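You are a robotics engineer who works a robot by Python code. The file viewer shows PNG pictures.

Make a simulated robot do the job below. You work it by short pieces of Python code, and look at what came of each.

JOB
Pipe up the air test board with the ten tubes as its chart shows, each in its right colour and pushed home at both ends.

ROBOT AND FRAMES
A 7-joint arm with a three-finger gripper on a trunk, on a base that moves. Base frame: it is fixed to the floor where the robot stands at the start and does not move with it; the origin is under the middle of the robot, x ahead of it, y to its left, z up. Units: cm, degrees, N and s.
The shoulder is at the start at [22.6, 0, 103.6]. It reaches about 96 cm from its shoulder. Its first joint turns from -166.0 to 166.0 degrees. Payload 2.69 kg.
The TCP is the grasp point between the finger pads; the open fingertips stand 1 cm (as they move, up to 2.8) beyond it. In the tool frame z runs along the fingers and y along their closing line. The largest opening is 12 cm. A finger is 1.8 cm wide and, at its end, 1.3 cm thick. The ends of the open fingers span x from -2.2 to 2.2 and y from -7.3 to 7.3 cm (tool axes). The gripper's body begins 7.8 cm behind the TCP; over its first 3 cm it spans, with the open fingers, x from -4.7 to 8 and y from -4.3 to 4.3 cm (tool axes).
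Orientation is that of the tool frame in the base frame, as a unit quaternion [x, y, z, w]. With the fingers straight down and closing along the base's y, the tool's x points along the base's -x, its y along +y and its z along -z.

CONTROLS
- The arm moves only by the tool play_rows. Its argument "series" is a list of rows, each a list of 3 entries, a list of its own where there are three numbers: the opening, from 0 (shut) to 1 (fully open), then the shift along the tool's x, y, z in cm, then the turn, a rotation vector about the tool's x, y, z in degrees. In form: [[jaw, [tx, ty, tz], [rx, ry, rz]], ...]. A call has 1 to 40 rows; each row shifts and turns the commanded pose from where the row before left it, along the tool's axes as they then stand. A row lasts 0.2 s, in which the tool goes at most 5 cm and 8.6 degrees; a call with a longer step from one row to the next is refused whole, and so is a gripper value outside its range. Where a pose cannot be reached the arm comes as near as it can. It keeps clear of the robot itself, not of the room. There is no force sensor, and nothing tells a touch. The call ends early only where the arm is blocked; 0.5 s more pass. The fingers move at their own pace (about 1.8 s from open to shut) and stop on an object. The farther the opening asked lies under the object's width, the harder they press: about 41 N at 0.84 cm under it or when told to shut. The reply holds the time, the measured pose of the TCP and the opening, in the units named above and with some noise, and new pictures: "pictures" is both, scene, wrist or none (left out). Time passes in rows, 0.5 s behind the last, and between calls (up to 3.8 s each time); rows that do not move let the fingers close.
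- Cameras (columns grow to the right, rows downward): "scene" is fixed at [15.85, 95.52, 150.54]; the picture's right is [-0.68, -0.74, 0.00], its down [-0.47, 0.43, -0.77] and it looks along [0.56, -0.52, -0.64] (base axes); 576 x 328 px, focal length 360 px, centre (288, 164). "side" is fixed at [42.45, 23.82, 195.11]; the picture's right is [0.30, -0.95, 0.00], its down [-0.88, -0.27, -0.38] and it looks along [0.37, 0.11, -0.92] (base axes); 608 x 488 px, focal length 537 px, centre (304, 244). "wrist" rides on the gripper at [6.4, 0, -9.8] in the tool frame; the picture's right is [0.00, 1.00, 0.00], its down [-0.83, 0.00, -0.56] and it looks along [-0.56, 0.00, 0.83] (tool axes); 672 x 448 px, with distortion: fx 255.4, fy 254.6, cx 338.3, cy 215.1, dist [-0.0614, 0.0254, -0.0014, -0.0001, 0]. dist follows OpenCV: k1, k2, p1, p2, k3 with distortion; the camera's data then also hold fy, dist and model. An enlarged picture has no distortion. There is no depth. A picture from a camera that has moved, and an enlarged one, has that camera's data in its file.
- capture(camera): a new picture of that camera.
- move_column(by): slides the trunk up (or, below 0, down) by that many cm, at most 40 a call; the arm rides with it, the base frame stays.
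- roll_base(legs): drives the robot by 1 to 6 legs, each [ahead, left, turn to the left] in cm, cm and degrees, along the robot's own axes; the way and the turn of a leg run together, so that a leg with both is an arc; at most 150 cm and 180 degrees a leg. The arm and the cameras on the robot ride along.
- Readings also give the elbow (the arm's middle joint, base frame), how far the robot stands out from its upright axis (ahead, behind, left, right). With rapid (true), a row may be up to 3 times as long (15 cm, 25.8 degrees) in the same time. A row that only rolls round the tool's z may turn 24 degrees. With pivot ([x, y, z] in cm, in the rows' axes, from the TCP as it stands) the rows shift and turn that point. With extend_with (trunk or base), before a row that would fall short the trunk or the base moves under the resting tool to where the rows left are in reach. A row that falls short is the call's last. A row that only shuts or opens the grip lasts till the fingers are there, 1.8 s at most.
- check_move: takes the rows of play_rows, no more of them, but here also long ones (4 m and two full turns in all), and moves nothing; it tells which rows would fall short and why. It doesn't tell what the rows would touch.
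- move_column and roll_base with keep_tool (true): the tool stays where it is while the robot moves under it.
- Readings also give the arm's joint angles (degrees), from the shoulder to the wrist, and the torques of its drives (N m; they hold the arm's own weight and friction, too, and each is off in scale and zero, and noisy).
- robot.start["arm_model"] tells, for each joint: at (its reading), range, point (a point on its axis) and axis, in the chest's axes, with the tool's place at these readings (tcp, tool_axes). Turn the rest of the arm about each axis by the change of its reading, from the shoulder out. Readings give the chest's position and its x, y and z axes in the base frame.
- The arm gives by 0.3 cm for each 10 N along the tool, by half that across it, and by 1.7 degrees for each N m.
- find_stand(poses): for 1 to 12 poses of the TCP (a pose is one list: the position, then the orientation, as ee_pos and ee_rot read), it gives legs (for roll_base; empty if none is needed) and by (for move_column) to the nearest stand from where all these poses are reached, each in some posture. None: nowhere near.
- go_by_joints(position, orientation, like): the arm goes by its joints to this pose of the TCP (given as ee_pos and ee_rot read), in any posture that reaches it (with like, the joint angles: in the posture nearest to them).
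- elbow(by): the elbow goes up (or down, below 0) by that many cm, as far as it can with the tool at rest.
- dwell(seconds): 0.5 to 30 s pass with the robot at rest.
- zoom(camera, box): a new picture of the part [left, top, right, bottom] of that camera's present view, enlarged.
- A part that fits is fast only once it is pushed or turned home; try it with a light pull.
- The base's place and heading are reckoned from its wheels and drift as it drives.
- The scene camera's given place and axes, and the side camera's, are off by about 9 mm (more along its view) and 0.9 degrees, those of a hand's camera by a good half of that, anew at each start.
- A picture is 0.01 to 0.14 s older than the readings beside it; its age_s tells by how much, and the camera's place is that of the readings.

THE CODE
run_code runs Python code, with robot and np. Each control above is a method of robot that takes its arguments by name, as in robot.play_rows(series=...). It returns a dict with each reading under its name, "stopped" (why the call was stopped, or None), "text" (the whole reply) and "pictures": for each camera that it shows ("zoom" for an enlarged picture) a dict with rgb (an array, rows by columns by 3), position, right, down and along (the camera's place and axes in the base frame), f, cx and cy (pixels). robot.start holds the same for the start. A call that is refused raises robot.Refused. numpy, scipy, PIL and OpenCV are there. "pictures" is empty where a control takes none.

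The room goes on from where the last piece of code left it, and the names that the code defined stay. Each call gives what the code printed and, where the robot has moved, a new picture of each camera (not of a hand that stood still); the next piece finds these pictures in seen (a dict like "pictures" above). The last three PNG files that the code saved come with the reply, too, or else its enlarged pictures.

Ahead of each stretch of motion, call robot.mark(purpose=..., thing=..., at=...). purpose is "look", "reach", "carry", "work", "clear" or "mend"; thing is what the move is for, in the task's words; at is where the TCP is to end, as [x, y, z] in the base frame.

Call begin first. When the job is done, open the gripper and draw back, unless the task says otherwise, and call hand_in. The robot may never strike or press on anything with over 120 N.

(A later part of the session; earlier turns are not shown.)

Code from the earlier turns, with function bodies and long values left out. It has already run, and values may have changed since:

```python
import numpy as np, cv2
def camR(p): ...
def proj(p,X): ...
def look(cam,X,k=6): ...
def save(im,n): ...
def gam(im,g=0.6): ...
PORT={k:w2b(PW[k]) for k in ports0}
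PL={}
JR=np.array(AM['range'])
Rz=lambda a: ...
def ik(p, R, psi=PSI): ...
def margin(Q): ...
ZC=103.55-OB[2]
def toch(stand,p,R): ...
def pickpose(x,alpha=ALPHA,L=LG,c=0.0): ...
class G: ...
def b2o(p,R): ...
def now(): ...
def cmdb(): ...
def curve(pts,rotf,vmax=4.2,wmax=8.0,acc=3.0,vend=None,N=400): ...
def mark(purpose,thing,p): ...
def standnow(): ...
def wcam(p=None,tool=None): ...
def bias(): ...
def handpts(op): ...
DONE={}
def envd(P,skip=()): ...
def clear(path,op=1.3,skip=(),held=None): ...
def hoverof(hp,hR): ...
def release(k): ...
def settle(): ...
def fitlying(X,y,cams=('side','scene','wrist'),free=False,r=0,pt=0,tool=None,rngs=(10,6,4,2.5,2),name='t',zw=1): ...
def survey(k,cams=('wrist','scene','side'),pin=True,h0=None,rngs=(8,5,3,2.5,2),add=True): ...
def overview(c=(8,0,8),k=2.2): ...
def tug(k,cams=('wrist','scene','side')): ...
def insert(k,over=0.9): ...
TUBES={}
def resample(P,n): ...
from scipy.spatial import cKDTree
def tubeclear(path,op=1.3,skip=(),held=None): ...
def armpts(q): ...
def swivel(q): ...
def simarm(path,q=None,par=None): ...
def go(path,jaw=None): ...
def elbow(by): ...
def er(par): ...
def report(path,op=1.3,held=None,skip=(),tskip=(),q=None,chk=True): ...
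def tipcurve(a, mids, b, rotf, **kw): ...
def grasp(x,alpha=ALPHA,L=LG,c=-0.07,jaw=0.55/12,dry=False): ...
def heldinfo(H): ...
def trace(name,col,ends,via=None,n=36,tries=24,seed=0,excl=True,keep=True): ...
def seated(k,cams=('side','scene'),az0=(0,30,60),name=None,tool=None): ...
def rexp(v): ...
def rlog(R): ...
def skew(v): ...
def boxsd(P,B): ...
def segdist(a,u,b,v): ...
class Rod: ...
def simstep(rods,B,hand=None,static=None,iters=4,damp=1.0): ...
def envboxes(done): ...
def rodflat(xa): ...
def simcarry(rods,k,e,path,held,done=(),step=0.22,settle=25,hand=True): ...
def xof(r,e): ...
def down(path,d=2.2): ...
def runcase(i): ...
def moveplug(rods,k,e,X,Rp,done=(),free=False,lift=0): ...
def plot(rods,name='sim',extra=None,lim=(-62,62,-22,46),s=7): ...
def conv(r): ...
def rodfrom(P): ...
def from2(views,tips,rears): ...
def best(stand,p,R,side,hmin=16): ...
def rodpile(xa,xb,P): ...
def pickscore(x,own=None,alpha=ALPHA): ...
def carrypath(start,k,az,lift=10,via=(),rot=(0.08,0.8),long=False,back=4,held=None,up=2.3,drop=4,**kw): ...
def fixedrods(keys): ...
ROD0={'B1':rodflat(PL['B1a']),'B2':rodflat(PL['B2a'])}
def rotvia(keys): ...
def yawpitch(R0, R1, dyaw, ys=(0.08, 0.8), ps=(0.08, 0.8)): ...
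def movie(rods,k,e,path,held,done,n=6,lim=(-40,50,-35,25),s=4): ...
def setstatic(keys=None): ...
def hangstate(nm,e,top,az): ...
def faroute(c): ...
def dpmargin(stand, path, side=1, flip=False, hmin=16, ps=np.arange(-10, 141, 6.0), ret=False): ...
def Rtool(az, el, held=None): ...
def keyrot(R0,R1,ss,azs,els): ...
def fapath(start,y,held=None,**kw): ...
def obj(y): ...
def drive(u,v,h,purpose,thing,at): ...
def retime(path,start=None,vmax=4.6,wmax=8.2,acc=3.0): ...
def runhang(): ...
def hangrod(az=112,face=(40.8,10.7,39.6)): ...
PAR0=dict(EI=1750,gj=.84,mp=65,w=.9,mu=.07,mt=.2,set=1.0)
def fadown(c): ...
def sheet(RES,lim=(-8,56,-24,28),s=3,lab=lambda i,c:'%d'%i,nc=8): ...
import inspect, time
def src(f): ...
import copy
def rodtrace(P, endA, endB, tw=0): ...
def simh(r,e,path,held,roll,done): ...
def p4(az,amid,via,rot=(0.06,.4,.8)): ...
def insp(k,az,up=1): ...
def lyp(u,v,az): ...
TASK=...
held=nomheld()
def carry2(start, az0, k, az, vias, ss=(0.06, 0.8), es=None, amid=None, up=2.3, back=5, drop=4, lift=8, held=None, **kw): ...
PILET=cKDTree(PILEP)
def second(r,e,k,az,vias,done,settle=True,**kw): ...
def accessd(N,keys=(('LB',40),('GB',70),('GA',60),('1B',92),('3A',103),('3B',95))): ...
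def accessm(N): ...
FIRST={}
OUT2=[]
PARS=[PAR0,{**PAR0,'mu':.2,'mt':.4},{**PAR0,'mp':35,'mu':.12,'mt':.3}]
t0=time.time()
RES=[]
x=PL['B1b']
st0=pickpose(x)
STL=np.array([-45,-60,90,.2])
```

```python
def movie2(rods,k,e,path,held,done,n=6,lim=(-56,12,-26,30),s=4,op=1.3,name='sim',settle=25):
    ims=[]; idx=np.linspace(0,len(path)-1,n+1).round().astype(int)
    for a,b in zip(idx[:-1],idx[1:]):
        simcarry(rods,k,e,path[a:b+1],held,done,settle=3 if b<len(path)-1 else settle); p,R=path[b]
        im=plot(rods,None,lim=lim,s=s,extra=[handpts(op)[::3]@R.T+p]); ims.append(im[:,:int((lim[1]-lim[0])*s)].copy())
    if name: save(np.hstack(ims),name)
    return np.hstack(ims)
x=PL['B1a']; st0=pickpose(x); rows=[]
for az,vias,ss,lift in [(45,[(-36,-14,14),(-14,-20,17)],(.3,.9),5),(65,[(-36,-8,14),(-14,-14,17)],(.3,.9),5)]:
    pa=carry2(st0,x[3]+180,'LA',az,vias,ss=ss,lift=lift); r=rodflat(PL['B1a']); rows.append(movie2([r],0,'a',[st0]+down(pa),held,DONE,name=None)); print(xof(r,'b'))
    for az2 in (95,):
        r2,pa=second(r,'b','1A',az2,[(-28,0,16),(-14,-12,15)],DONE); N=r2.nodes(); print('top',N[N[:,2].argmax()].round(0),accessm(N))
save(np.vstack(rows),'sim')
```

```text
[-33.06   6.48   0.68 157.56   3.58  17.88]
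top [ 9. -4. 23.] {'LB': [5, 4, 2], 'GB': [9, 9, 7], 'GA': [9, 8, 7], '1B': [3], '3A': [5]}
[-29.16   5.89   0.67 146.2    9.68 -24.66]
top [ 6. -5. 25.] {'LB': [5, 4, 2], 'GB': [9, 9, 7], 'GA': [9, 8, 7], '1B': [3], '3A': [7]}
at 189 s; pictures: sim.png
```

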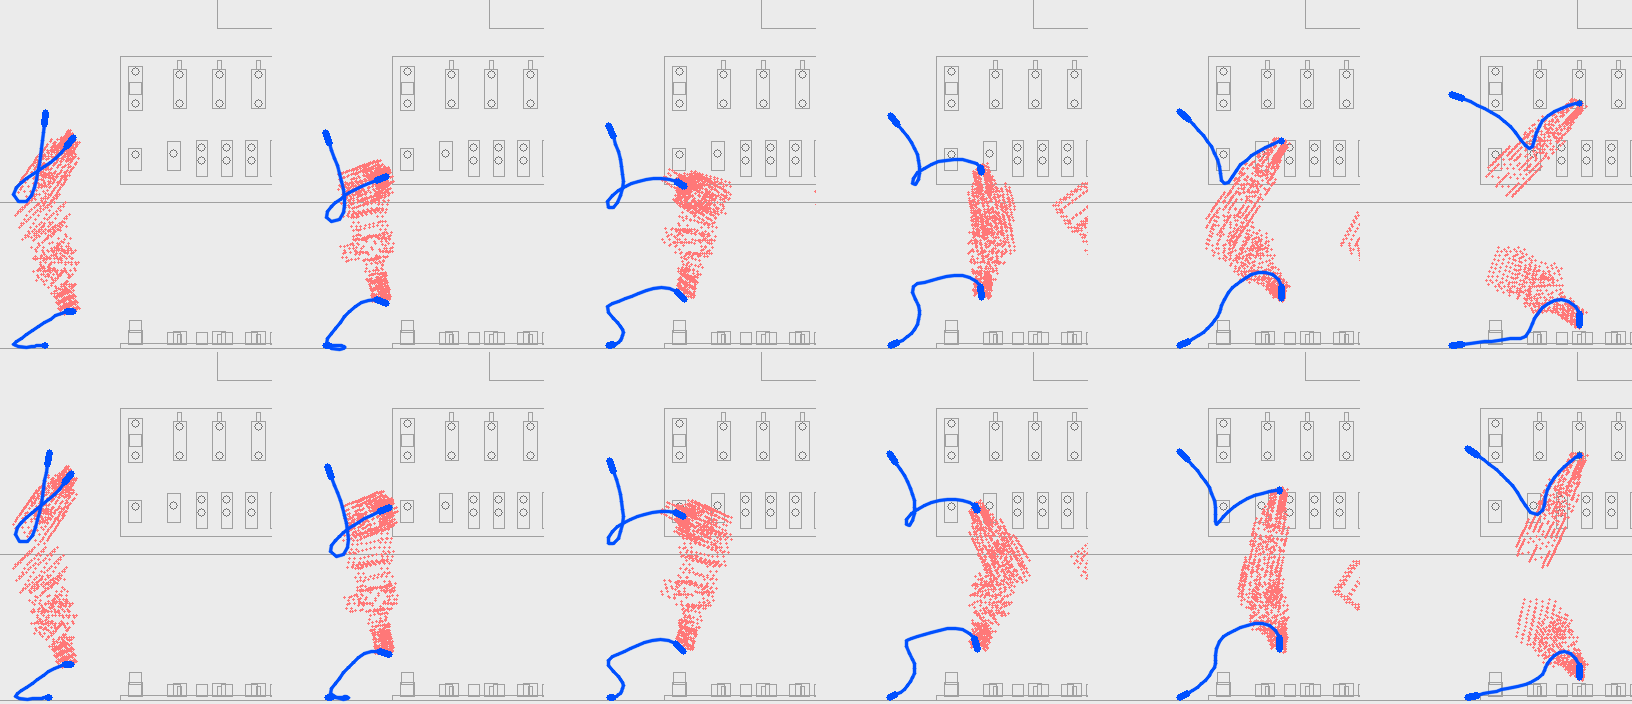

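```python
x=PL['B1a']; st0=pickpose(x)
PA1=carry2(st0,x[3]+180,'LA',45,[(-36,-12,14),(-14,-17,17)],ss=(.3,.9),lift=5)
PA2=carry2(lyp(-35,4,-15),-15,'1A',97,[(-28,0,16),(-14,-12,15)])
xk=PL['K3a']; PK1=carry2(pickpose(xk),xk[3]+180,'LB',45,[(-30,22,50),(-22,20,50),(-12,12,24)],ss=(.1,.9),es=(.05,.5),lift=14)
PK2=carry2(lyp(-28,28,-35),-35,'1B',92,[(-24,10,24),(-12,-14,22)])
PK3=carry2(lyp(-35,10,-5),-5,'1B',92,[(-24,2,24),(-12,-14,22)])
print(xk)
for u in (-48,-44,-40,-36):
    print(u,[(v,[round(dpmargin(np.array([u,v,90,.2]),pa)) for pa in (PA1,PA2,PK1,PK2,PK3)]) for v in (-60,-64,-67,-70)])
```

```text
[ -38.49   17.92    0.48 -150.91    4.89    1.94]
-48 [(-60, [-4, 6, 3, 11, 13]), (-64, [2, 10, 5, 11, 13]), (-67, [6, 13, 4, 5, 12]), (-70, [11, 16, -99, -99, 12])]
-44 [(-60, [-5, 1, 2, 8, 7]), (-64, [1, 4, 3, 11, 10]), (-67, [6, 7, 5, 11, 12]), (-70, [11, 11, -99, -99, 12])]
-40 [(-60, [-5, -5, -1, 2, 2]), (-64, [0, -1, 2, 5, 4]), (-67, [4, 2, 3, 8, 7]), (-70, [8, 6, -99, 8, 9])]
-36 [(-60, [-9, -10, -2, -3, -3]), (-64, [-4, -6, 0, 0, -1]), (-67, [-1, -2, 3, 3, 2]), (-70, [3, 1, -99, 5, 4])]
at 189 s; pictures: none, as the robot has not moved
```

```python
st=np.array([-48,-67,90,.2])
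for nm,pa in (('A1',PA1),('A2',PA2),('K1',PK1),('K2',PK2)):
    m,Q=dpmargin(st,pa,ret=True); mm=np.minimum(Q-JR[:,0],JR[:,1]-Q); print(nm,round(m),mm.min(0).round(0),mm.argmin(0),'minj4',Q[:,3].min().round(0),'eh',min(round(swivel(q)[1]) for q in Q))
for st in [(-52,-66,90,0),(-56,-66,90,0),(-60,-64,90,0),(-52,-66,90,8),(-56,-66,90,8),(-64,-64,65,0),(-42,-66,115,0),(-48,-64,115,0)]:
    print(st,[round(dpmargin(np.array(st,float),pa)) for pa in (PA1,PA2,PK1,PK2,PK3)],best(np.array(st,float),*TASK['3A'],1))
```

```text
A1 6 [34.  9. 48.  6. 17. 22. 84.] [30 18 40  7 40  4 40] minj4 114.0 eh 29
A2 13 [29. 13. 47. 13. 68. 16. 49.] [22 18 27 18 17  9  2] minj4 95.0 eh 25
K1 4 [72.  5. 48. 22. 15.  4. 97.] [32 18  0  3 35  4 12] minj4 24.0 eh 21
K2 5 [23.  7. 42. 19. 72. 16. 60.] [29 16  0 24 21 10  3] minj4 25.0 eh 25
(-52, -66, 90, 0) [7, 16, 1, -99, 12] 26
(-56, -66, 90, 0) [9, 16, -99, -99, 12] 17
(-60, -64, 90, 0) [10, 15, -99, -99, 12] -99
(-52, -66, 90, 8) [9, 10, -99, -99, 6] 27
(-56, -66, 90, 8) [10, 9, -99, -99, 6] 16
(-64, -64, 65, 0) [8, 16, -99, -99, 12] 25
(-42, -66, 115, 0) [10, 9, -99, -99, 5] 26
(-48, -64, 115, 0) [11, 10, -99, -99, 8] 7
at 189 s; pictures: none, as the robot has not moved
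```

```python
w=wcam(); print(w['position'], b2o(np.array([0,0,0.]),np.eye(3))[0])
zf=-b2o(np.array([0,0,0.]),np.eye(3))[0][2]
im=gam(w['rgb'],.55).copy()
for u in range(-140,21,20):
    for v in range(-120,1,20):
        X=np.array([u,v,zf]); q=(X-w['position'])@camR(w)
        if q[2]>10 and abs(q[0]/q[2])<1.45 and abs(q[1]/q[2])<1:
            uv=proj(w,X)[0].astype(int); cv2.circle(im,tuple(uv),2,(255,255,0),-1); cv2.putText(im,'%d,%d'%(u,v),tuple(uv+[2,-2]),0,.25,(255,255,0))
save(cv2.resize(im[:330,:380],None,fx=3,fy=3,interpolation=cv2.INTER_CUBIC),'o')
```

```text
[21.02 -3.9  18.08] [76.91 31.98 81.85]
at 189 s; pictures: o.png
```

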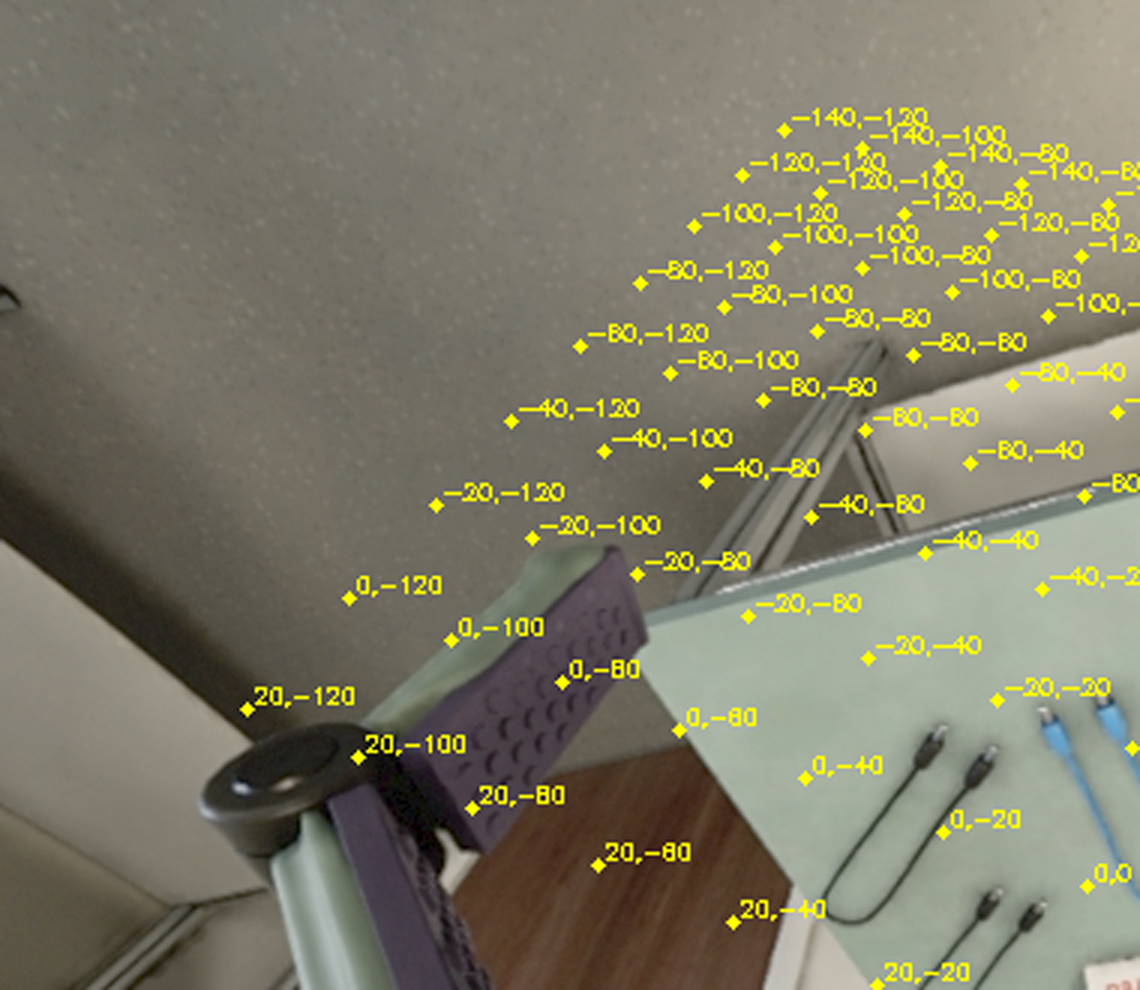

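```python
w=wcam(robot.capture(camera='wrist')['pictures']['wrist'])
im=cv2.resize(gam(w['rgb'],.55)[:330,:380],None,fx=3,fy=3,interpolation=cv2.INTER_CUBIC)
for u in range(-200,21,20):
    for v in range(-140,1,20):
        X=np.array([u,v,zf]); q=(X-w['position'])@camR(w)
        if q[2]>10 and abs(q[0]/q[2])<1.45 and abs(q[1]/q[2])<1 and (u>-101 or u%40==0):
            uv=(proj(w,X)[0]*3).astype(int); cv2.circle(im,tuple(uv),3,(255,255,0),-1); cv2.putText(im,'%d,%d'%(u,v),tuple(uv+[3,-3]),0,.4,(255,255,0))
save(im,'o')
```

```text
at 189 s; pictures: o.png
```

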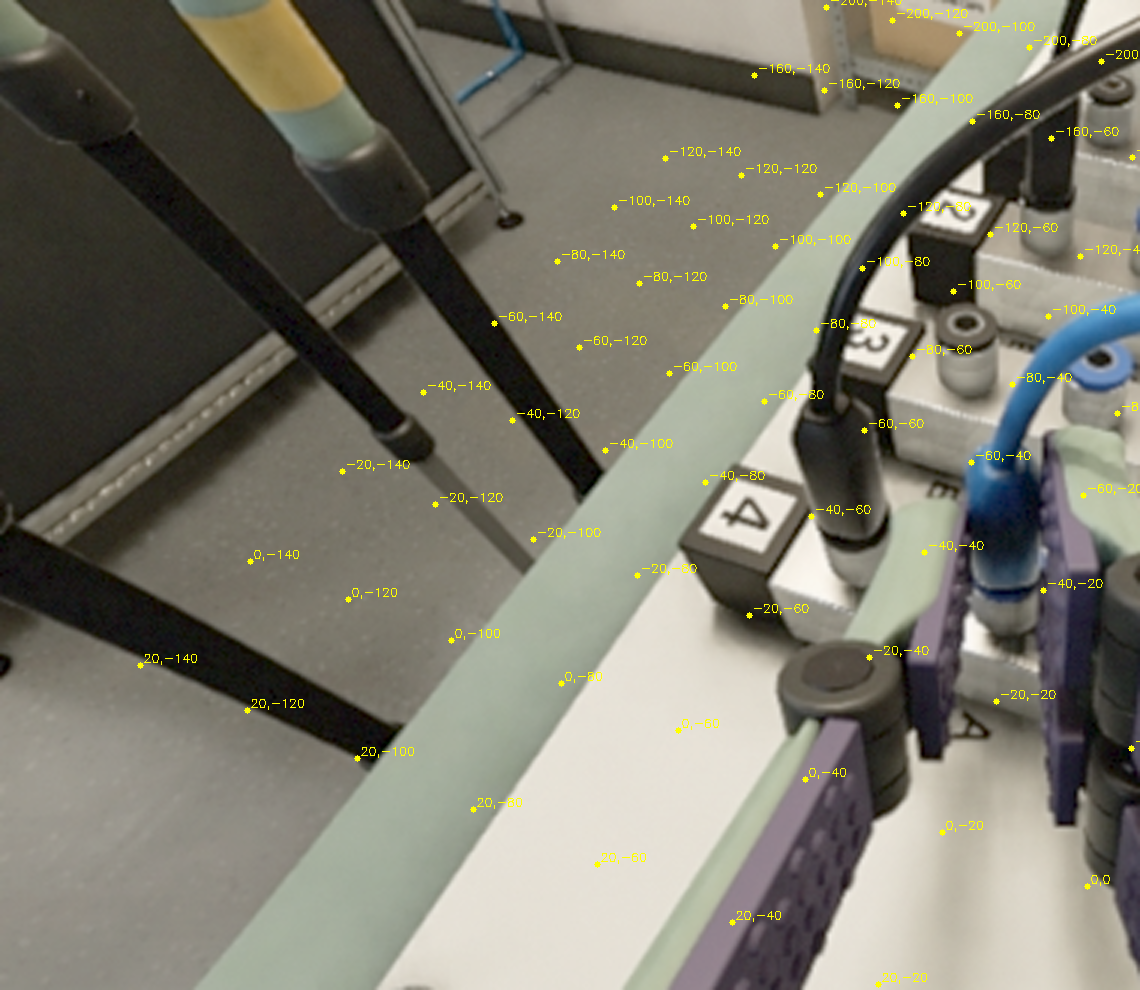

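```python
x=PL['B1a']; hp,hR=pickpose(x); hov=hoverof(hp,hR); p,R=cmdb(); st=standnow(); ST1=np.array([-48,-70,90,st[3]]); off=np.r_[st[:2]-ST1[:2],0]
mid=np.array([20,0,29.])
path=curve([p,p-R[:,2]*4+[0,0,.5],p-R[:,2]*9+[0,0,5],(26,-2,26),mid],keyrot(R,hR,[0,.15,.55,1],[200,200,205,x[3]+180],[28,28,70,118]))
qe=report(path,2.7)
for par in (np.array([0.3,0.3,0.3,0,-9.]),G.par):
    Q=simarm(path,None,par); print(np.minimum(Q-JR[:,0],JR[:,1]-Q).min(0).round(0),swivel(Q[-1]))
    A=armpts(Q[-1]); TP=cKDTree(np.vstack(list(TUBES.values()))); print('drive: arm',min(TP.query(A-off*s)[0].min()-4.5 for s in np.linspace(0,1,20)))
print('drive: hand',min(tubeclear([(mid-off*s,hR) for s in np.linspace(0,1,20)],2.7)))
for nm,(p_,R_) in [('mid',(mid-off,hR)),('pick',(hp,hR))]:
    Q,ps,E=ik(*toch(ST1,p_,R_),np.arange(10,131,15.)); sel=(Q[:,1]>0)&(Q[:,5]>0); print(nm)
    for q,s,e in zip(Q[sel],ps[sel],E[sel]): print('  ',s,q.round(0),'m',margin(q[None]).round(0),'eh',round(e[2]+ZC))
```

```text
rows 18 every row is in reach
 env 0.54A 1.94A 4.5 5.6 5.8 6.4 7.3 8.6 10.1 11.6 12.9 13.9 14.8 15.5 16.1 16.5 16.7 16.8
 tubes 0.9B2 1.1B2 1.7B2 2.8 3.8 4.7 5.6 6.7 7.9 9.2 10.3 11.2 11.9 12.4 12.7 12.9 12.9 12.9
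 arm to tubes 15.7 env (11.6, 'table') margin 6.0 q end [  76.  115.  -61.  109.  -84.   99. -108.] elbow 38
 arm to tubes 15.7 env (11.5, 'table') margin 0.0 q end [  67.  102.  -53.  109.  -95.  115. -108.] elbow 31
[88.  9. 65. 38. 80.  6. 64.] (np.float64(84.39642058660769), np.float64(38.3398882207104))
drive: arm 26.8609000378558
[88. 18. 66. 38. 69.  0. 64.] (np.float64(103.22946413565339), np.float64(31.256607460186366))
drive: arm 23.780091761918023
drive: hand (6.3, 'K2')
mid
   10.0 [ 110.  172.  -79.  109.  -26.   50. -142.] m [-48.] eh 58
   25.0 [ 100.  160.  -79.  109.  -42.   56. -130.] m [-36.] eh 56
   40.0 [  94.  148.  -76.  109.  -55.   66. -121.] m [-24.] eh 53
   55.0 [  89.  136.  -71.  109.  -66.   76. -114.] m [-12.] eh 49
   70.0 [  83.  125.  -66.  109.  -76.   88. -110.] m [-1.] eh 44
   85.0 [  77.  114.  -61.  109.  -84.  100. -108.] m [10.] eh 38
   100.0 [  70.  104.  -54.  109.  -93.  112. -108.] m [3.] eh 32
   115.0 [  62.   94.  -47.  109. -103.  124. -110.] m [-9.] eh 27
   130.0 [  53.   86.  -38.  109. -115.  135. -115.] m [-20.] eh 22
pick
   10.0 [   9.  150. -160.  114.  -65.   31.  -82.] m [-26.] eh 51
   25.0 [  28.  143. -135.  114.  -79.   43.  -76.] m [-19.] eh 49
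   40.0 [  40.  133. -119.  114.  -88.   56.  -74.] m [-9.] eh 45
   55.0 [  46.  121. -107.  114.  -96.   68.  -75.] m [3.] eh 40
   70.0 [  49.  109.  -98.  114. -104.   81.  -77.] m [15.] eh 33
   85.0 [  50.   96.  -89.  114. -111.   93.  -81.] m [22.] eh 26
   100.0 [  49.   84.  -81.  114. -120.  104.  -86.] m [11.] eh 19
   115.0 [  46.   72.  -72.  114. -131.  114.  -94.] m [1.] eh 12
   130.0 [  40.   60.  -62.  114. -144.  123. -105.] m [-8.] eh 5
at 189 s; pictures: scene, wrist, side
```

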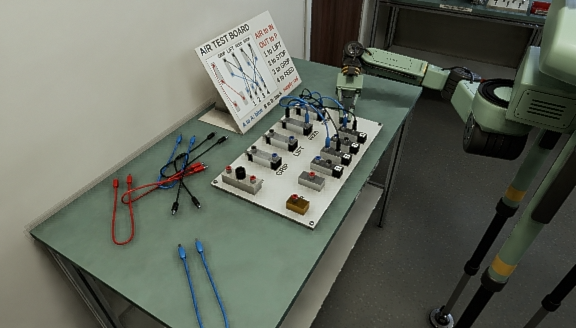

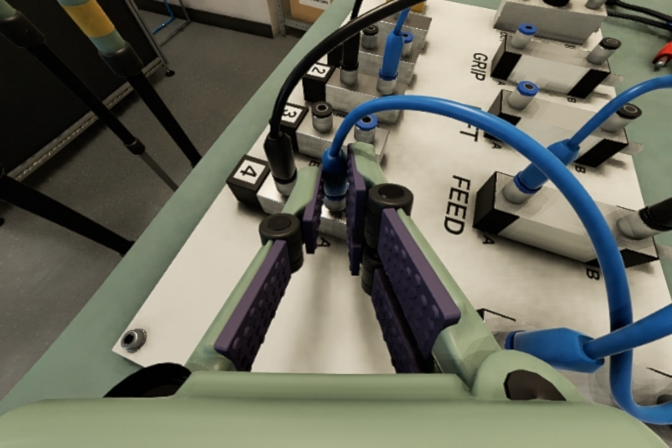

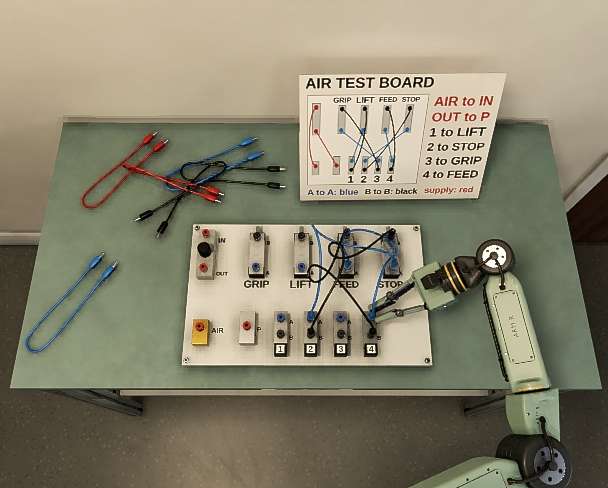

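```python
mid=np.array([20,2,27.]); Rm=Rtool(205,92)
path=curve([p,p-R[:,2]*4+[0,0,.5],p-R[:,2]*9+[0,0,5],(25,-1,24),mid],keyrot(R,Rm,[0,.15,.55,1],[200,200,196,205],[28,28,58,92]))
qe=report(path,2.7); ok=True
for par in (np.array([0.3,0.3,0.3,0,-9.]),G.par):
    Q=simarm(path,None,par); print(np.minimum(Q-JR[:,0],JR[:,1]-Q).min(0).round(0),swivel(Q[-1])); ok&=margin(Q).min()>3
print('drive: hand',min(tubeclear([(mid-off*s,Rm) for s in np.linspace(0,1,20)],2.7)))
if ok:
    release('4A'); mark('clear',G.thing,mid); go(path)
```

```text
rows 14 every row is in reach
 env 0.54A 1.84A 4.5 5.4 5.8 6.6 8.0 9.7 11.4 12.8 13.9 14.7 15.2 15.3
 tubes 0.9B2 1.1B2 1.7B2 2.9 4.0 5.2 6.5 8.0 9.4 10.3 10.7 10.9 10.9 11.0
 arm to tubes 15.7 env (11.6, 'table') margin 6.0 q end [ 65. 116. -73.  85. -66. 108. -88.] elbow 39
 arm to tubes 15.7 env (11.5, 'table') margin 0.0 q end [ 62. 109. -66.  85. -73. 115. -85.] elbow 35
[88.  8. 65. 60. 98.  6. 82.] (np.float64(83.35551299434452), np.float64(38.74841317550329))
[88. 15. 66. 60. 91.  0. 83.] (np.float64(94.38741537682037), np.float64(35.172257313423216))
drive: hand (4.9, 'K2')
at 189 s; pictures: scene, wrist, side
```

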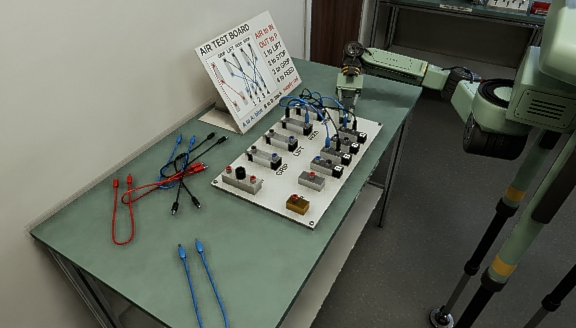

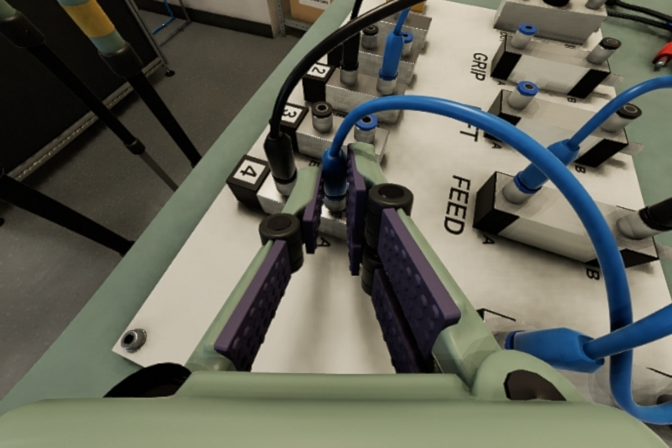

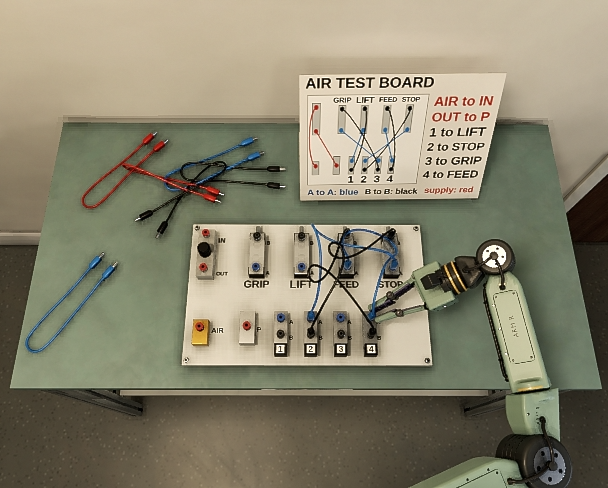

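```python
for mid,az,el in [((25,2,27),185,55),((25,2,27),195,55),((22,4,26),190,50),((25,6,26),200,60)]:
    Rm=Rtool(az,el); path=curve([p,p-R[:,2]*4+[0,0,.5],p-R[:,2]*9+[0,0,5],mid],keyrot(R,Rm,[0,.2,1],[200,200,az],[28,28,el]))
    print(mid,az,el,len(path),min(tubeclear([(np.array(mid)-off*s,Rm) for s in np.linspace(0,1,20)],2.7)))
    for par in (np.array([0.3,0.3,0.3,0,-9.]),G.par):
        Q=simarm(path,None,par); print('   ',np.minimum(Q-JR[:,0],JR[:,1]-Q).min(0).round(0),np.round(swivel(Q[-1])))
```

```text
(25, 2, 27) 185 55 11 (4.6, 'K1')
    [ 88.  17.  65.  60. 121.   4.  82.] [94. 33.]
    [ 88.  23.  66.  60. 112.   0.  83.] [106.  30.]
(25, 2, 27) 195 55 10 (4.6, 'K1')
    [ 88.  13.  65.  56. 125.   0.  78.] [87. 35.]
    [ 88.  14.  66.  56. 124.   0.  79.] [88. 35.]
(22, 4, 26) 190 50 10 (3.7, 'K1')
    [ 88.  19.  65.  58. 123.   3.  82.] [95. 32.]
    [ 88.  24.  66.  58. 116.   0.  83.] [105.  30.]
(25, 6, 26) 200 60 11 (4.3, 'K1')
    [ 88.   8.  50.  43. 127.   0.  65.] [73. 37.]
    [ 88.   8.  50.  43. 125.   0.  65.] [73. 37.]
at 189 s; pictures: none, as the robot has not moved
```

```python
for mid,az,el in [((25,0,27),170,55),((24,-2,27),175,55),((22,0,27),165,60),((22,0,27),175,45)]:
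    Rm=Rtool(az,el); path=curve([p,p-R[:,2]*4+[0,0,.5],p-R[:,2]*8+[0,-1,5],mid],keyrot(R,Rm,[0,.12,.6,1],[200,199,az+6,az],[28,28,el-14,el]))
    print(mid,az,el,len(path),min(tubeclear([(np.array(mid)-off*s,Rm) for s in np.linspace(0,1,20)],2.7)),clear(path[:4],2.7))
    for par in (np.array([0.3,0.3,0.3,0,-9.]),G.par):
        Q=simarm(path,None,par); print('   ',np.minimum(Q-JR[:,0],JR[:,1]-Q).min(0).round(0),np.round(swivel(Q[-1])))
```

```text
(25, 0, 27) 170 55 11 (4.5, 'K2') [(0.47, '4A'), (1.78, '4A'), (3.9, '4A'), (5.64, 'SA')]
    [ 81.  17.  65.  58. 122.  11.  83.] [93. 33.]
    [ 84.  33.  66.  58. 102.   1.  83.] [123.  25.]
(24, -2, 27) 175 55 11 (4.3, 'K2') [(0.46, '4A'), (1.61, '4A'), (3.74, '4A'), (5.66, '4A')]
    [ 82.  18.  65.  60. 123.  11.  83.] [94. 33.]
    [ 85.  33.  66.  60. 106.   0.  83.] [121.  25.]
(22, 0, 27) 165 60 12 (4.5, 'K2') [(0.46, '4A'), (1.68, '4A'), (3.51, '4A'), (4.96, '4A')]
    [ 78.  14.  65.  53. 120.  11.  83.] [90. 35.]
    [82. 33. 66. 53. 99.  3. 83.] [122.  25.]
(22, 0, 27) 175 45 10 (4.6, 'K2') [(0.47, '4A'), (1.8, '4A'), (4.04, '4A'), (5.8, 'SA')]
    [ 83.  21.  65.  60. 127.  11.  83.] [97. 31.]
    [ 85.  35.  66.  60. 111.   6.  83.] [122.  24.]
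at 189 s; pictures: none, as the robot has not moved
```

```python
mid=np.array([22,0,27.]); Rm=Rtool(175,48)
path=curve([p,p-R[:,2]*4+[0,0,.5],p-R[:,2]*8+[0,-1,5],mid],keyrot(R,Rm,[0,.12,.6,1],[200,199,181,175],[28,28,33,48]))
release('4A'); mark('clear',G.thing,mid); go(path)
A=armpts(np.array(G.last['joint angles'])); TP=cKDTree(np.vstack(list(TUBES.values())))
d1=min(TP.query(A-off*s)[0].min()-4.5 for s in np.linspace(0,1,30)); d2=min(envd(A-off*s)[0]-5 for s in np.linspace(0,1,30)); print('arm clearance on the drive',d1,d2)
print(seated('4A') is not None, seated('FA') is not None)
if d1>4 and d2>4:
    G.thing='blue tube, plug for LIFT A'; drive(-48,-70,90,'reach',G.thing,mid-off)
```

```text
t 192.2 tcp [21.96  0.1  27.26] err [-0.04  0.1   0.26] [ 0.11  0.24 -0.18] open 2.69 q [ 76. 104. -73.  78. -37.  97. -69.] tau [ 0.37 16.61  7.69 -0.04  1.46 -0.47 -0.21] stop None
swivel, elbow h [94. 32.]
arm clearance on the drive 19.882089554895067 25.74
4A face -0.09 az 24 rms 0.53
FA face -0.07 az 48 rms 0.59
True True
stand [-47.41 -69.88  89.85  -0.03] tcp [-30.24  -0.91  27.14]
['OUT', 'AIR']
mount [-0.06  0.25  0.09 -0.86 -0.21 -0.16] sd [0.03 0.03 0.03 0.02 0.04 0.06] corr [-1.38  0.04 -0.11  0.85] rms 0.6 last dev [-0.    0.   -0.01 -0.    0.01 -0.  ]
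stand [-48.17 -69.82  90.09  -0.07]
at 197 s; pictures: scene, wrist, side, 1009_zoom.png, 1010_zoom.png, 1011_zoom.png
```

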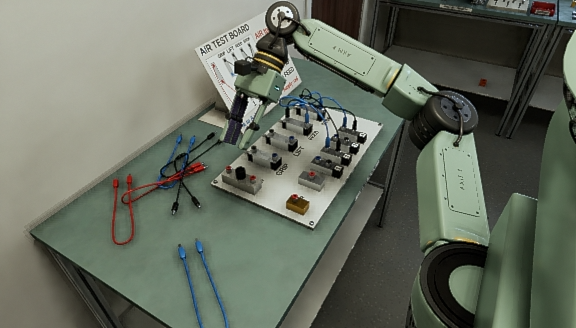

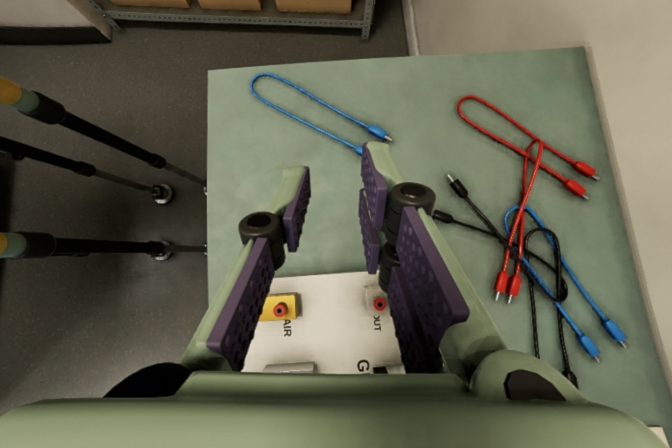

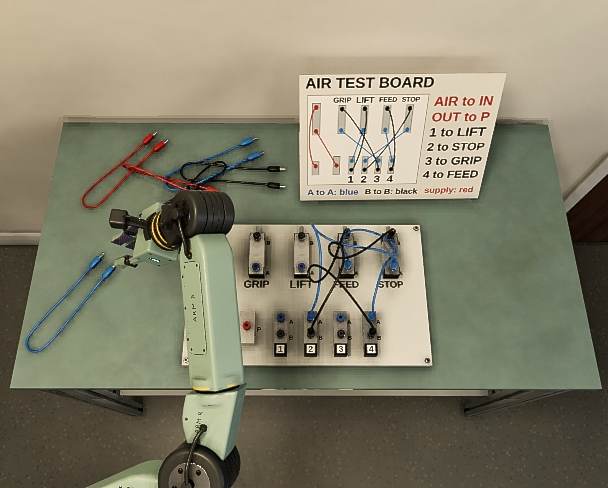

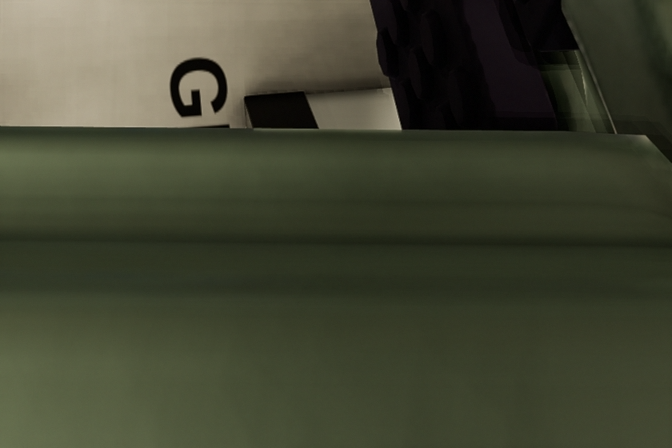

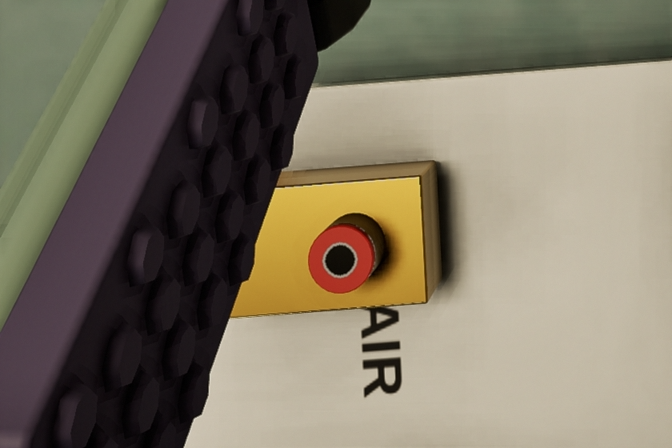

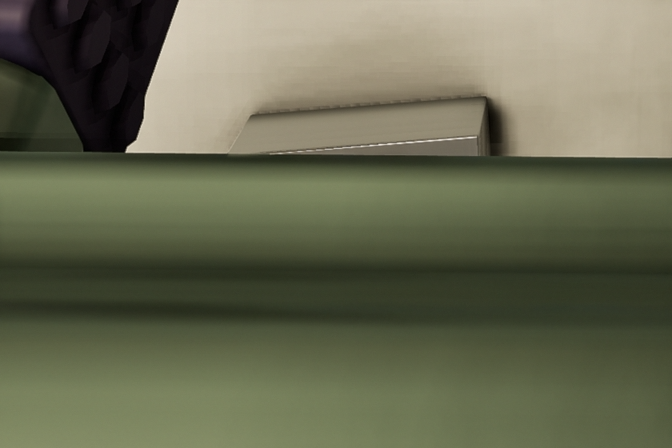

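```python
x=PL['B1a']; hp,hR=pickpose(x); hov=hoverof(hp,hR); p,R=cmdb(); print(p,now()[0])
path=curve([p,(-40,1,20),hov-hR[:,2]*5,hov],keyrot(R,hR,[0,.5,.95],[175,196,x[3]+180],[48,92,118]))
qe=report(path,2.7)
for par in (np.array([0.3,0.3,0.3,0,-9.]),G.par):
    Q=simarm(path,None,par); print('   ',np.minimum(Q-JR[:,0],JR[:,1]-Q).min(0).round(0),np.round(swivel(Q[-1])))
    Q=simarm(PA1,Q[-1],par); print('   carry',np.minimum(Q-JR[:,0],JR[:,1]-Q).min(0).round(0),np.round(swivel(Q[-1])),Q[-1].round(0),min(round(swivel(q)[1]) for q in Q))
```

```text
[-31.29  -0.78  27.18] [-31.29  -0.78  27.18]
rows 18 every row is in reach
 env 18.9 18.5 18.1 17.7 17.5 17.4 17.4 16.2 14.8 13.2 11.7 10.2 8.7 7.2 5.7 4.4 3.2 2.7
 tubes 24.4 25.4 27.1 28.9 30.7 32.5 34.4 36.3 38.2 39.9 41.2 42.5 43.5 44.4 45.2 45.5 45.7 45.6
 arm to tubes 24.8 env (21.9, 'table') margin 7.0 q end [  49.  114.  -97.  115. -100.   79.  -77.] elbow 36
 arm to tubes 24.8 env (21.9, 'table') margin 14.0 q end [  50.  107.  -93.  115. -104.   85.  -78.] elbow 32
    [87.  7. 50. 31. 64. 18. 95.] [66. 36.]
   carry [39.  1. 31. 11. 17. 27. 63.] [50. 39.] [  90.  122. -116.  112. -147.   46.  109.] 35
    [87. 16. 54. 31. 60. 14. 94.] [74. 32.]
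   carry [41. 16. 49. 11. 17. 16. 84.] [76. 28.] [  96.  101.  -98.  112. -147.   57.   86.] 28
at 197 s; pictures: scene, wrist, side
```

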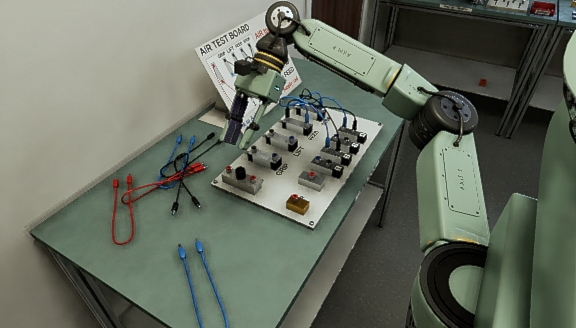

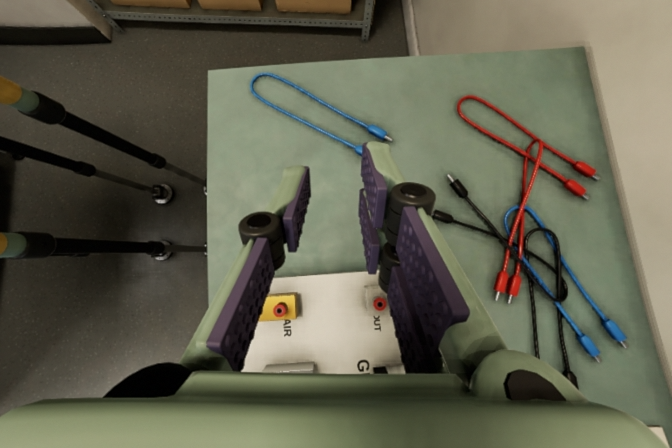

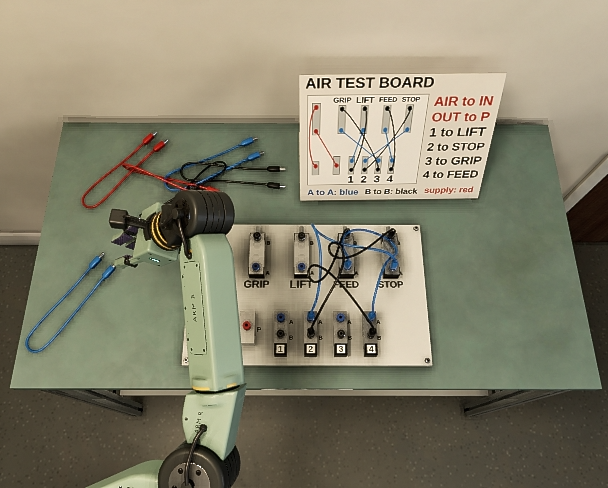

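```python
mark('reach',G.thing,hov); go(path)
T=settle(); x=fitlying(x[:3],x[3],tool=T,cams=('wrist','scene','side'))
```

```text
t 200.6 tcp [-48.18   5.71   6.29] err [-0.02  0.13  0.12] [-0.31 -0.13 -0.01] open 2.69 q [  50.  108.  -94.  115. -103.   85.  -78.] tau [ 0.49 13.89  8.06 -0.8  -0.74  0.3  -0.18] stop None
swivel, elbow h [73. 33.]
plug [-46.5    7.96   0.65  56.08   0.02  -0.01] hand off [-0.01  0.   -0.09] sd [0.01 0.01 0.   0.14 0.1  0.1 ] rms 0.43
at 201 s; pictures: scene, wrist, side, t.png
```

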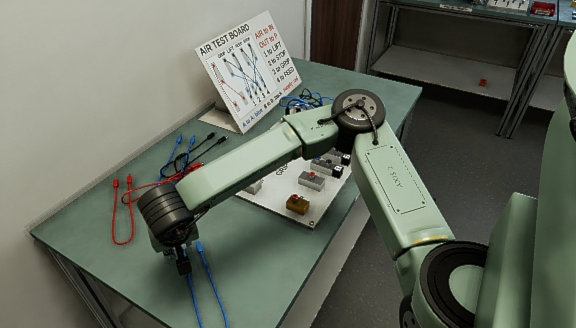

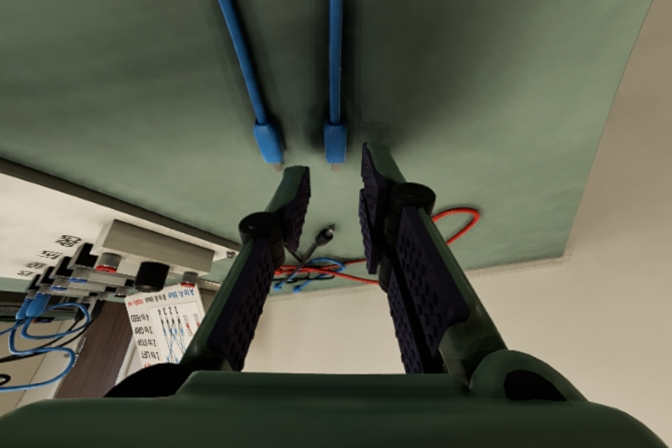

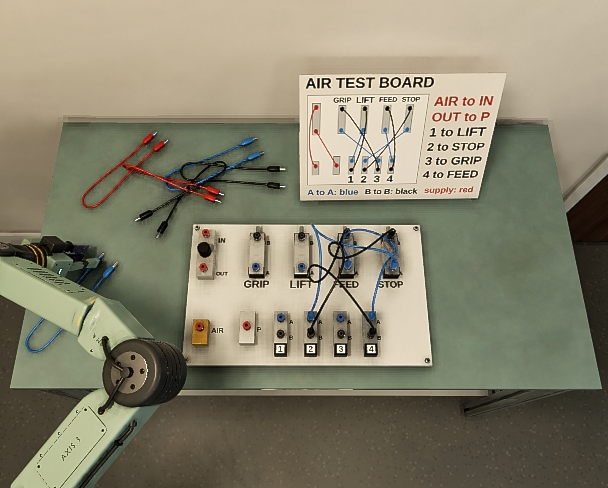

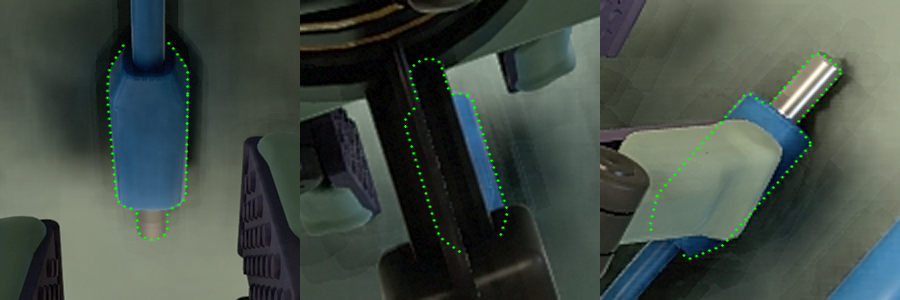

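```python
grasp(x); st0=cmdb()
pa=carry2(st0,x[3]+180,'LA',45,[(-36,-11,14),(-14,-17,17)],ss=(.28,.92),lift=5,held=G.held,vmax=3.8,wmax=8.2); qe=report(pa,1.3,held=G.held)
for i,(p_,R_) in enumerate(pa[::3]): print(i*3,p_.round(0),end='; ')
```

```text
t 203.2 tcp [-47.86   6.12   3.62] err [0.02 0.27 0.1 ] [ 0.18  0.12 -0.21] open 1.31 q [  50.  105.  -96.  116. -107.   83.  -78.] tau [ 0.02 13.13  6.76 -0.17 -0.65  0.15 -0.07] stop None
rows 38 every row is in reach
 env 0.6table 2.3 4.4 6.1 7.4 8.4 9.3 9.7 9.0 7.9 7.1 6.7 6.5 6.5 6.6 6.7 7.0 7.2 7.3 7.4 7.5 7.7 7.9 7.9 7.4 6.8 6.3 6.1 6.0 6.1 6.5 6.2 6.1 6.0 5.3 2.7 1.5LA 0.9LA
 tubes 45.5 44.8 43.1 40.9 38.6 36.4 34.2 32.3 30.9 29.7 28.7 27.5 26.4 25.4 24.4 22.9 21.4 20.2 19.2 18.5 18.1 17.6 16.8 15.8 14.8 13.8 12.8 11.9 10.9 9.7 8.4 7.1 5.9 4.9 4.5 4.3 4.4 4.6
 arm to tubes 16.5 env (11.9, 'AIR') margin 12.0 q end [  97.   98.  -96.  112. -147.   60.   83.] elbow 26
 arm to tubes 16.5 env (11.9, 'AIR') margin 12.0 q end [  97.  100.  -97.  112. -147.   58.   85.] elbow 28
0 [-48.   6.   4.]; 3 [-44.   1.  10.]; 6 [-36.  -7.  13.]; 9 [-32. -10.  14.]; 12 [-28. -12.  15.]; 15 [-25. -13.  15.]; 18 [-22. -14.  16.]; 21 [-19. -14.  16.]; 24 [-16. -13.  16.]; 27 [-13. -11.  16.]; 30 [-10.  -8.  15.]; 33 [-8. -4. 14.]; 36 [-3.  2. 11.];
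at 203 s; pictures: scene, wrist, side, g.png
```

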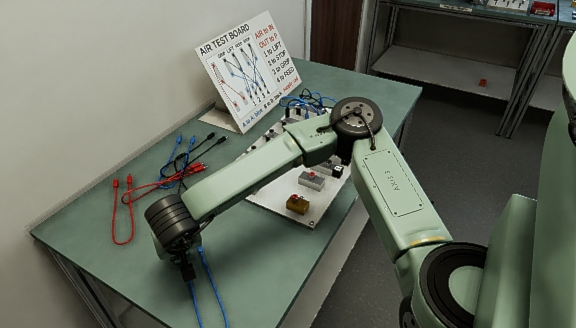

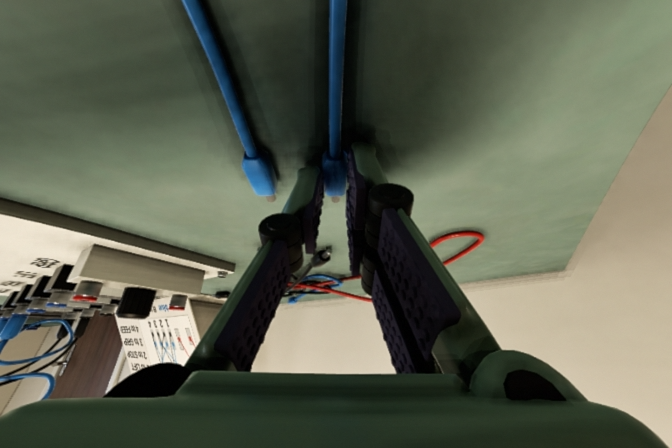

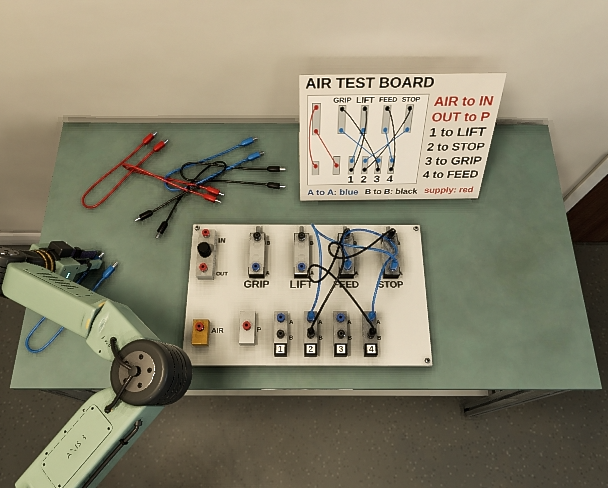

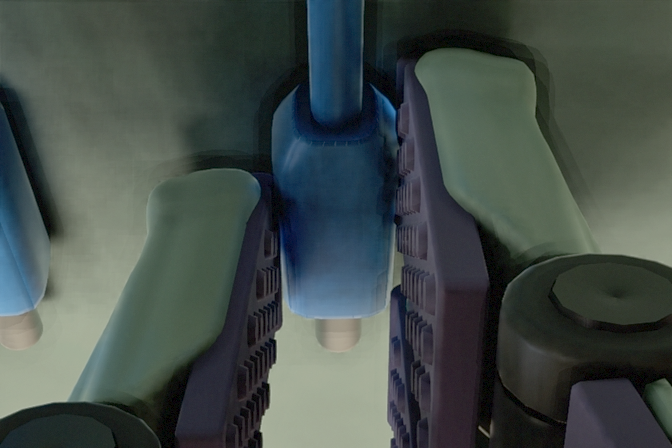

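```python
for par in PARS:
    Rod.par=par; r=rodflat(PL['B1a']); simcarry([r],0,'a',[st0]+down(pa),held,DONE); xo=xof(r,'b'); print(xo.round(0),pickscore(xo,r.nodes())[0])
    if par is PAR0: rB1=r
Rod.par=PAR0
mark('carry',G.thing,pa[-1][0]); go(pa); T,H=survey('LA'); heldinfo(H); overview((-18,2,6),2.2)
```

```text
[-33.   7.   1. 154.   5.  18.] (2.78, 'knob')
[-37.   4.   1. 176.   1.  -5.] (1.94, 'OUT')
[-33.   8.   1. 148.   3.  17.] (2.61, 'knob')
t 211.2 tcp [-3.23  2.36 10.24] err [ 0.01  0.17 -0.09] [0.07 0.07 0.06] open 1.31 q [  97.   87.  -88.  112. -150.   65.   72.] tau [ 0.29 14.95  9.03  1.52 -1.43 -0.24 -0.14] stop None
swivel, elbow h [93. 20.]
['GB', 'GA', 'LB', '3A', '3B']
pnp [-0.05  0.03  0.06 -0.08 -0.01  0.07] res 0.005545360243143048
held [ 0.03  0.04  0.17 -0.8  -0.1   0.85] sd [0.02 0.   0.01 0.79 0.17 0.12] rms 0.44
face [-0.05 -0.1   2.03] tip [-0.04 -0.11  0.65] dir [ 0.01 -0.01 -1.  ] true-cmd [ 0.05  0.04 -0.24]
vs nominal: shift [0.03 0.04 0.17] rot [-0.8  -0.1   0.85]
  thumb corner [-1.89 -0.66 -0.2 ]  rear finger inner [-1.44  0.63  0.04]  rear finger outer [-3.03  0.67 -0.8 ]  front finger inner [-0.7   0.62  0.43]
at 212 s; pictures: scene, wrist, side, t.png, v1.png, v2.png
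```

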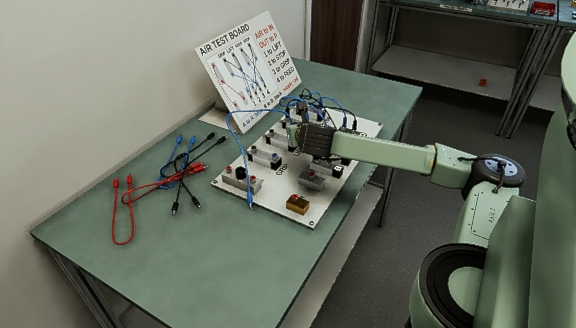

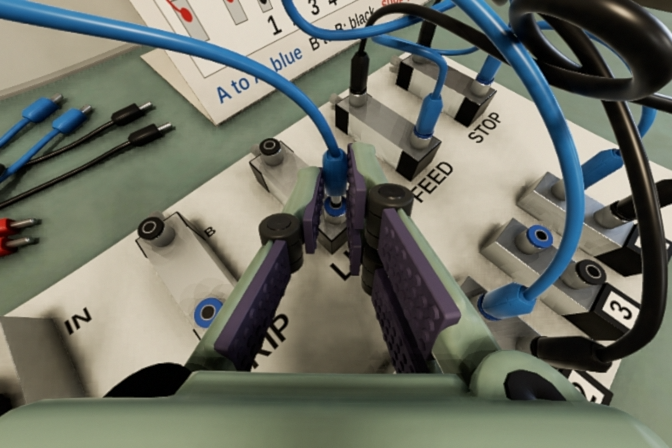

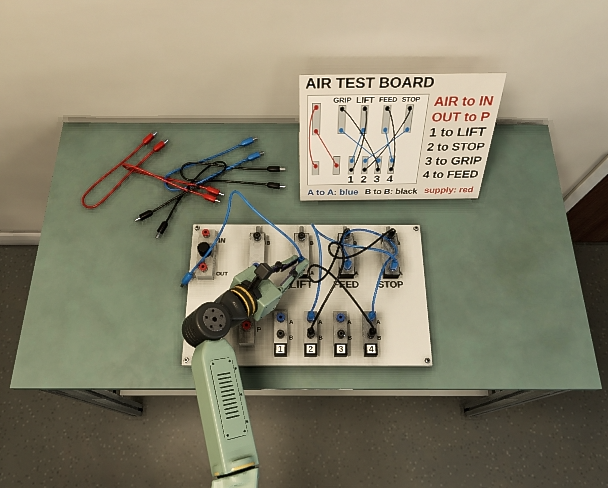

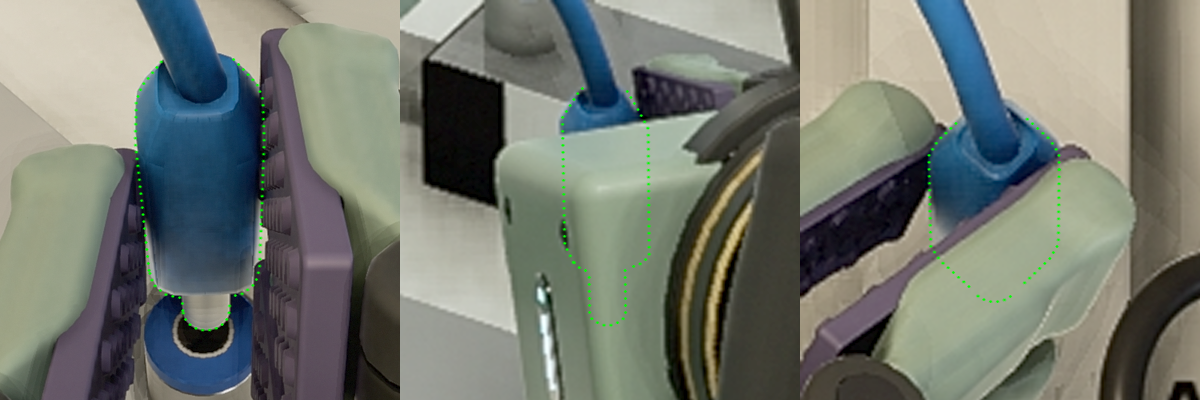

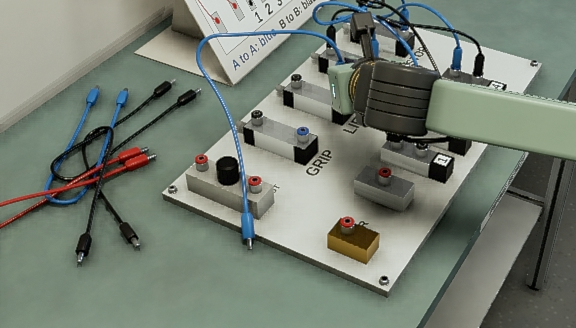

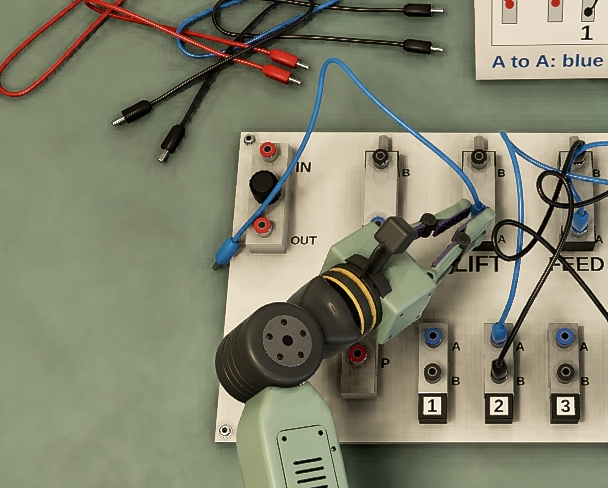

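```python
if insert('LA'): f=tug('LA'); print('face',f)
c=np.array([-26,2,2.]); V=[look('side',c,6),look('scene',c,6)]; save(np.hstack([gam(V[0]['rgb'][80:408],.8),gam(V[1]['rgb'],.8)]),'o')
```

```text
stage1 face 0.66 F [1.23 1.8  5.31]
stage2 face 0.13 F [1.52 3.14 9.33]
pull F [-1.7  -4.39 -6.02] face by reading 0.14
['GB', 'GA', 'LB', '3A', '3B']
pnp [-0.09  0.07  0.02  0.04  0.04  0.03] res 0.005122240395957352
held [ 0.    0.01  0.02 -0.74 -0.44  0.32] sd [0.02 0.01 0.01 0.71 0.32 0.16] rms 0.38
face [-0.02  0.    0.07] tip [-0.03 -0.02 -1.31] dir [-0.01 -0.02 -1.  ] true-cmd [ 0.04  0.09 -0.44]
face 0.0704498462851868
at 216 s; pictures: scene, wrist, side, t.png, o.png
```

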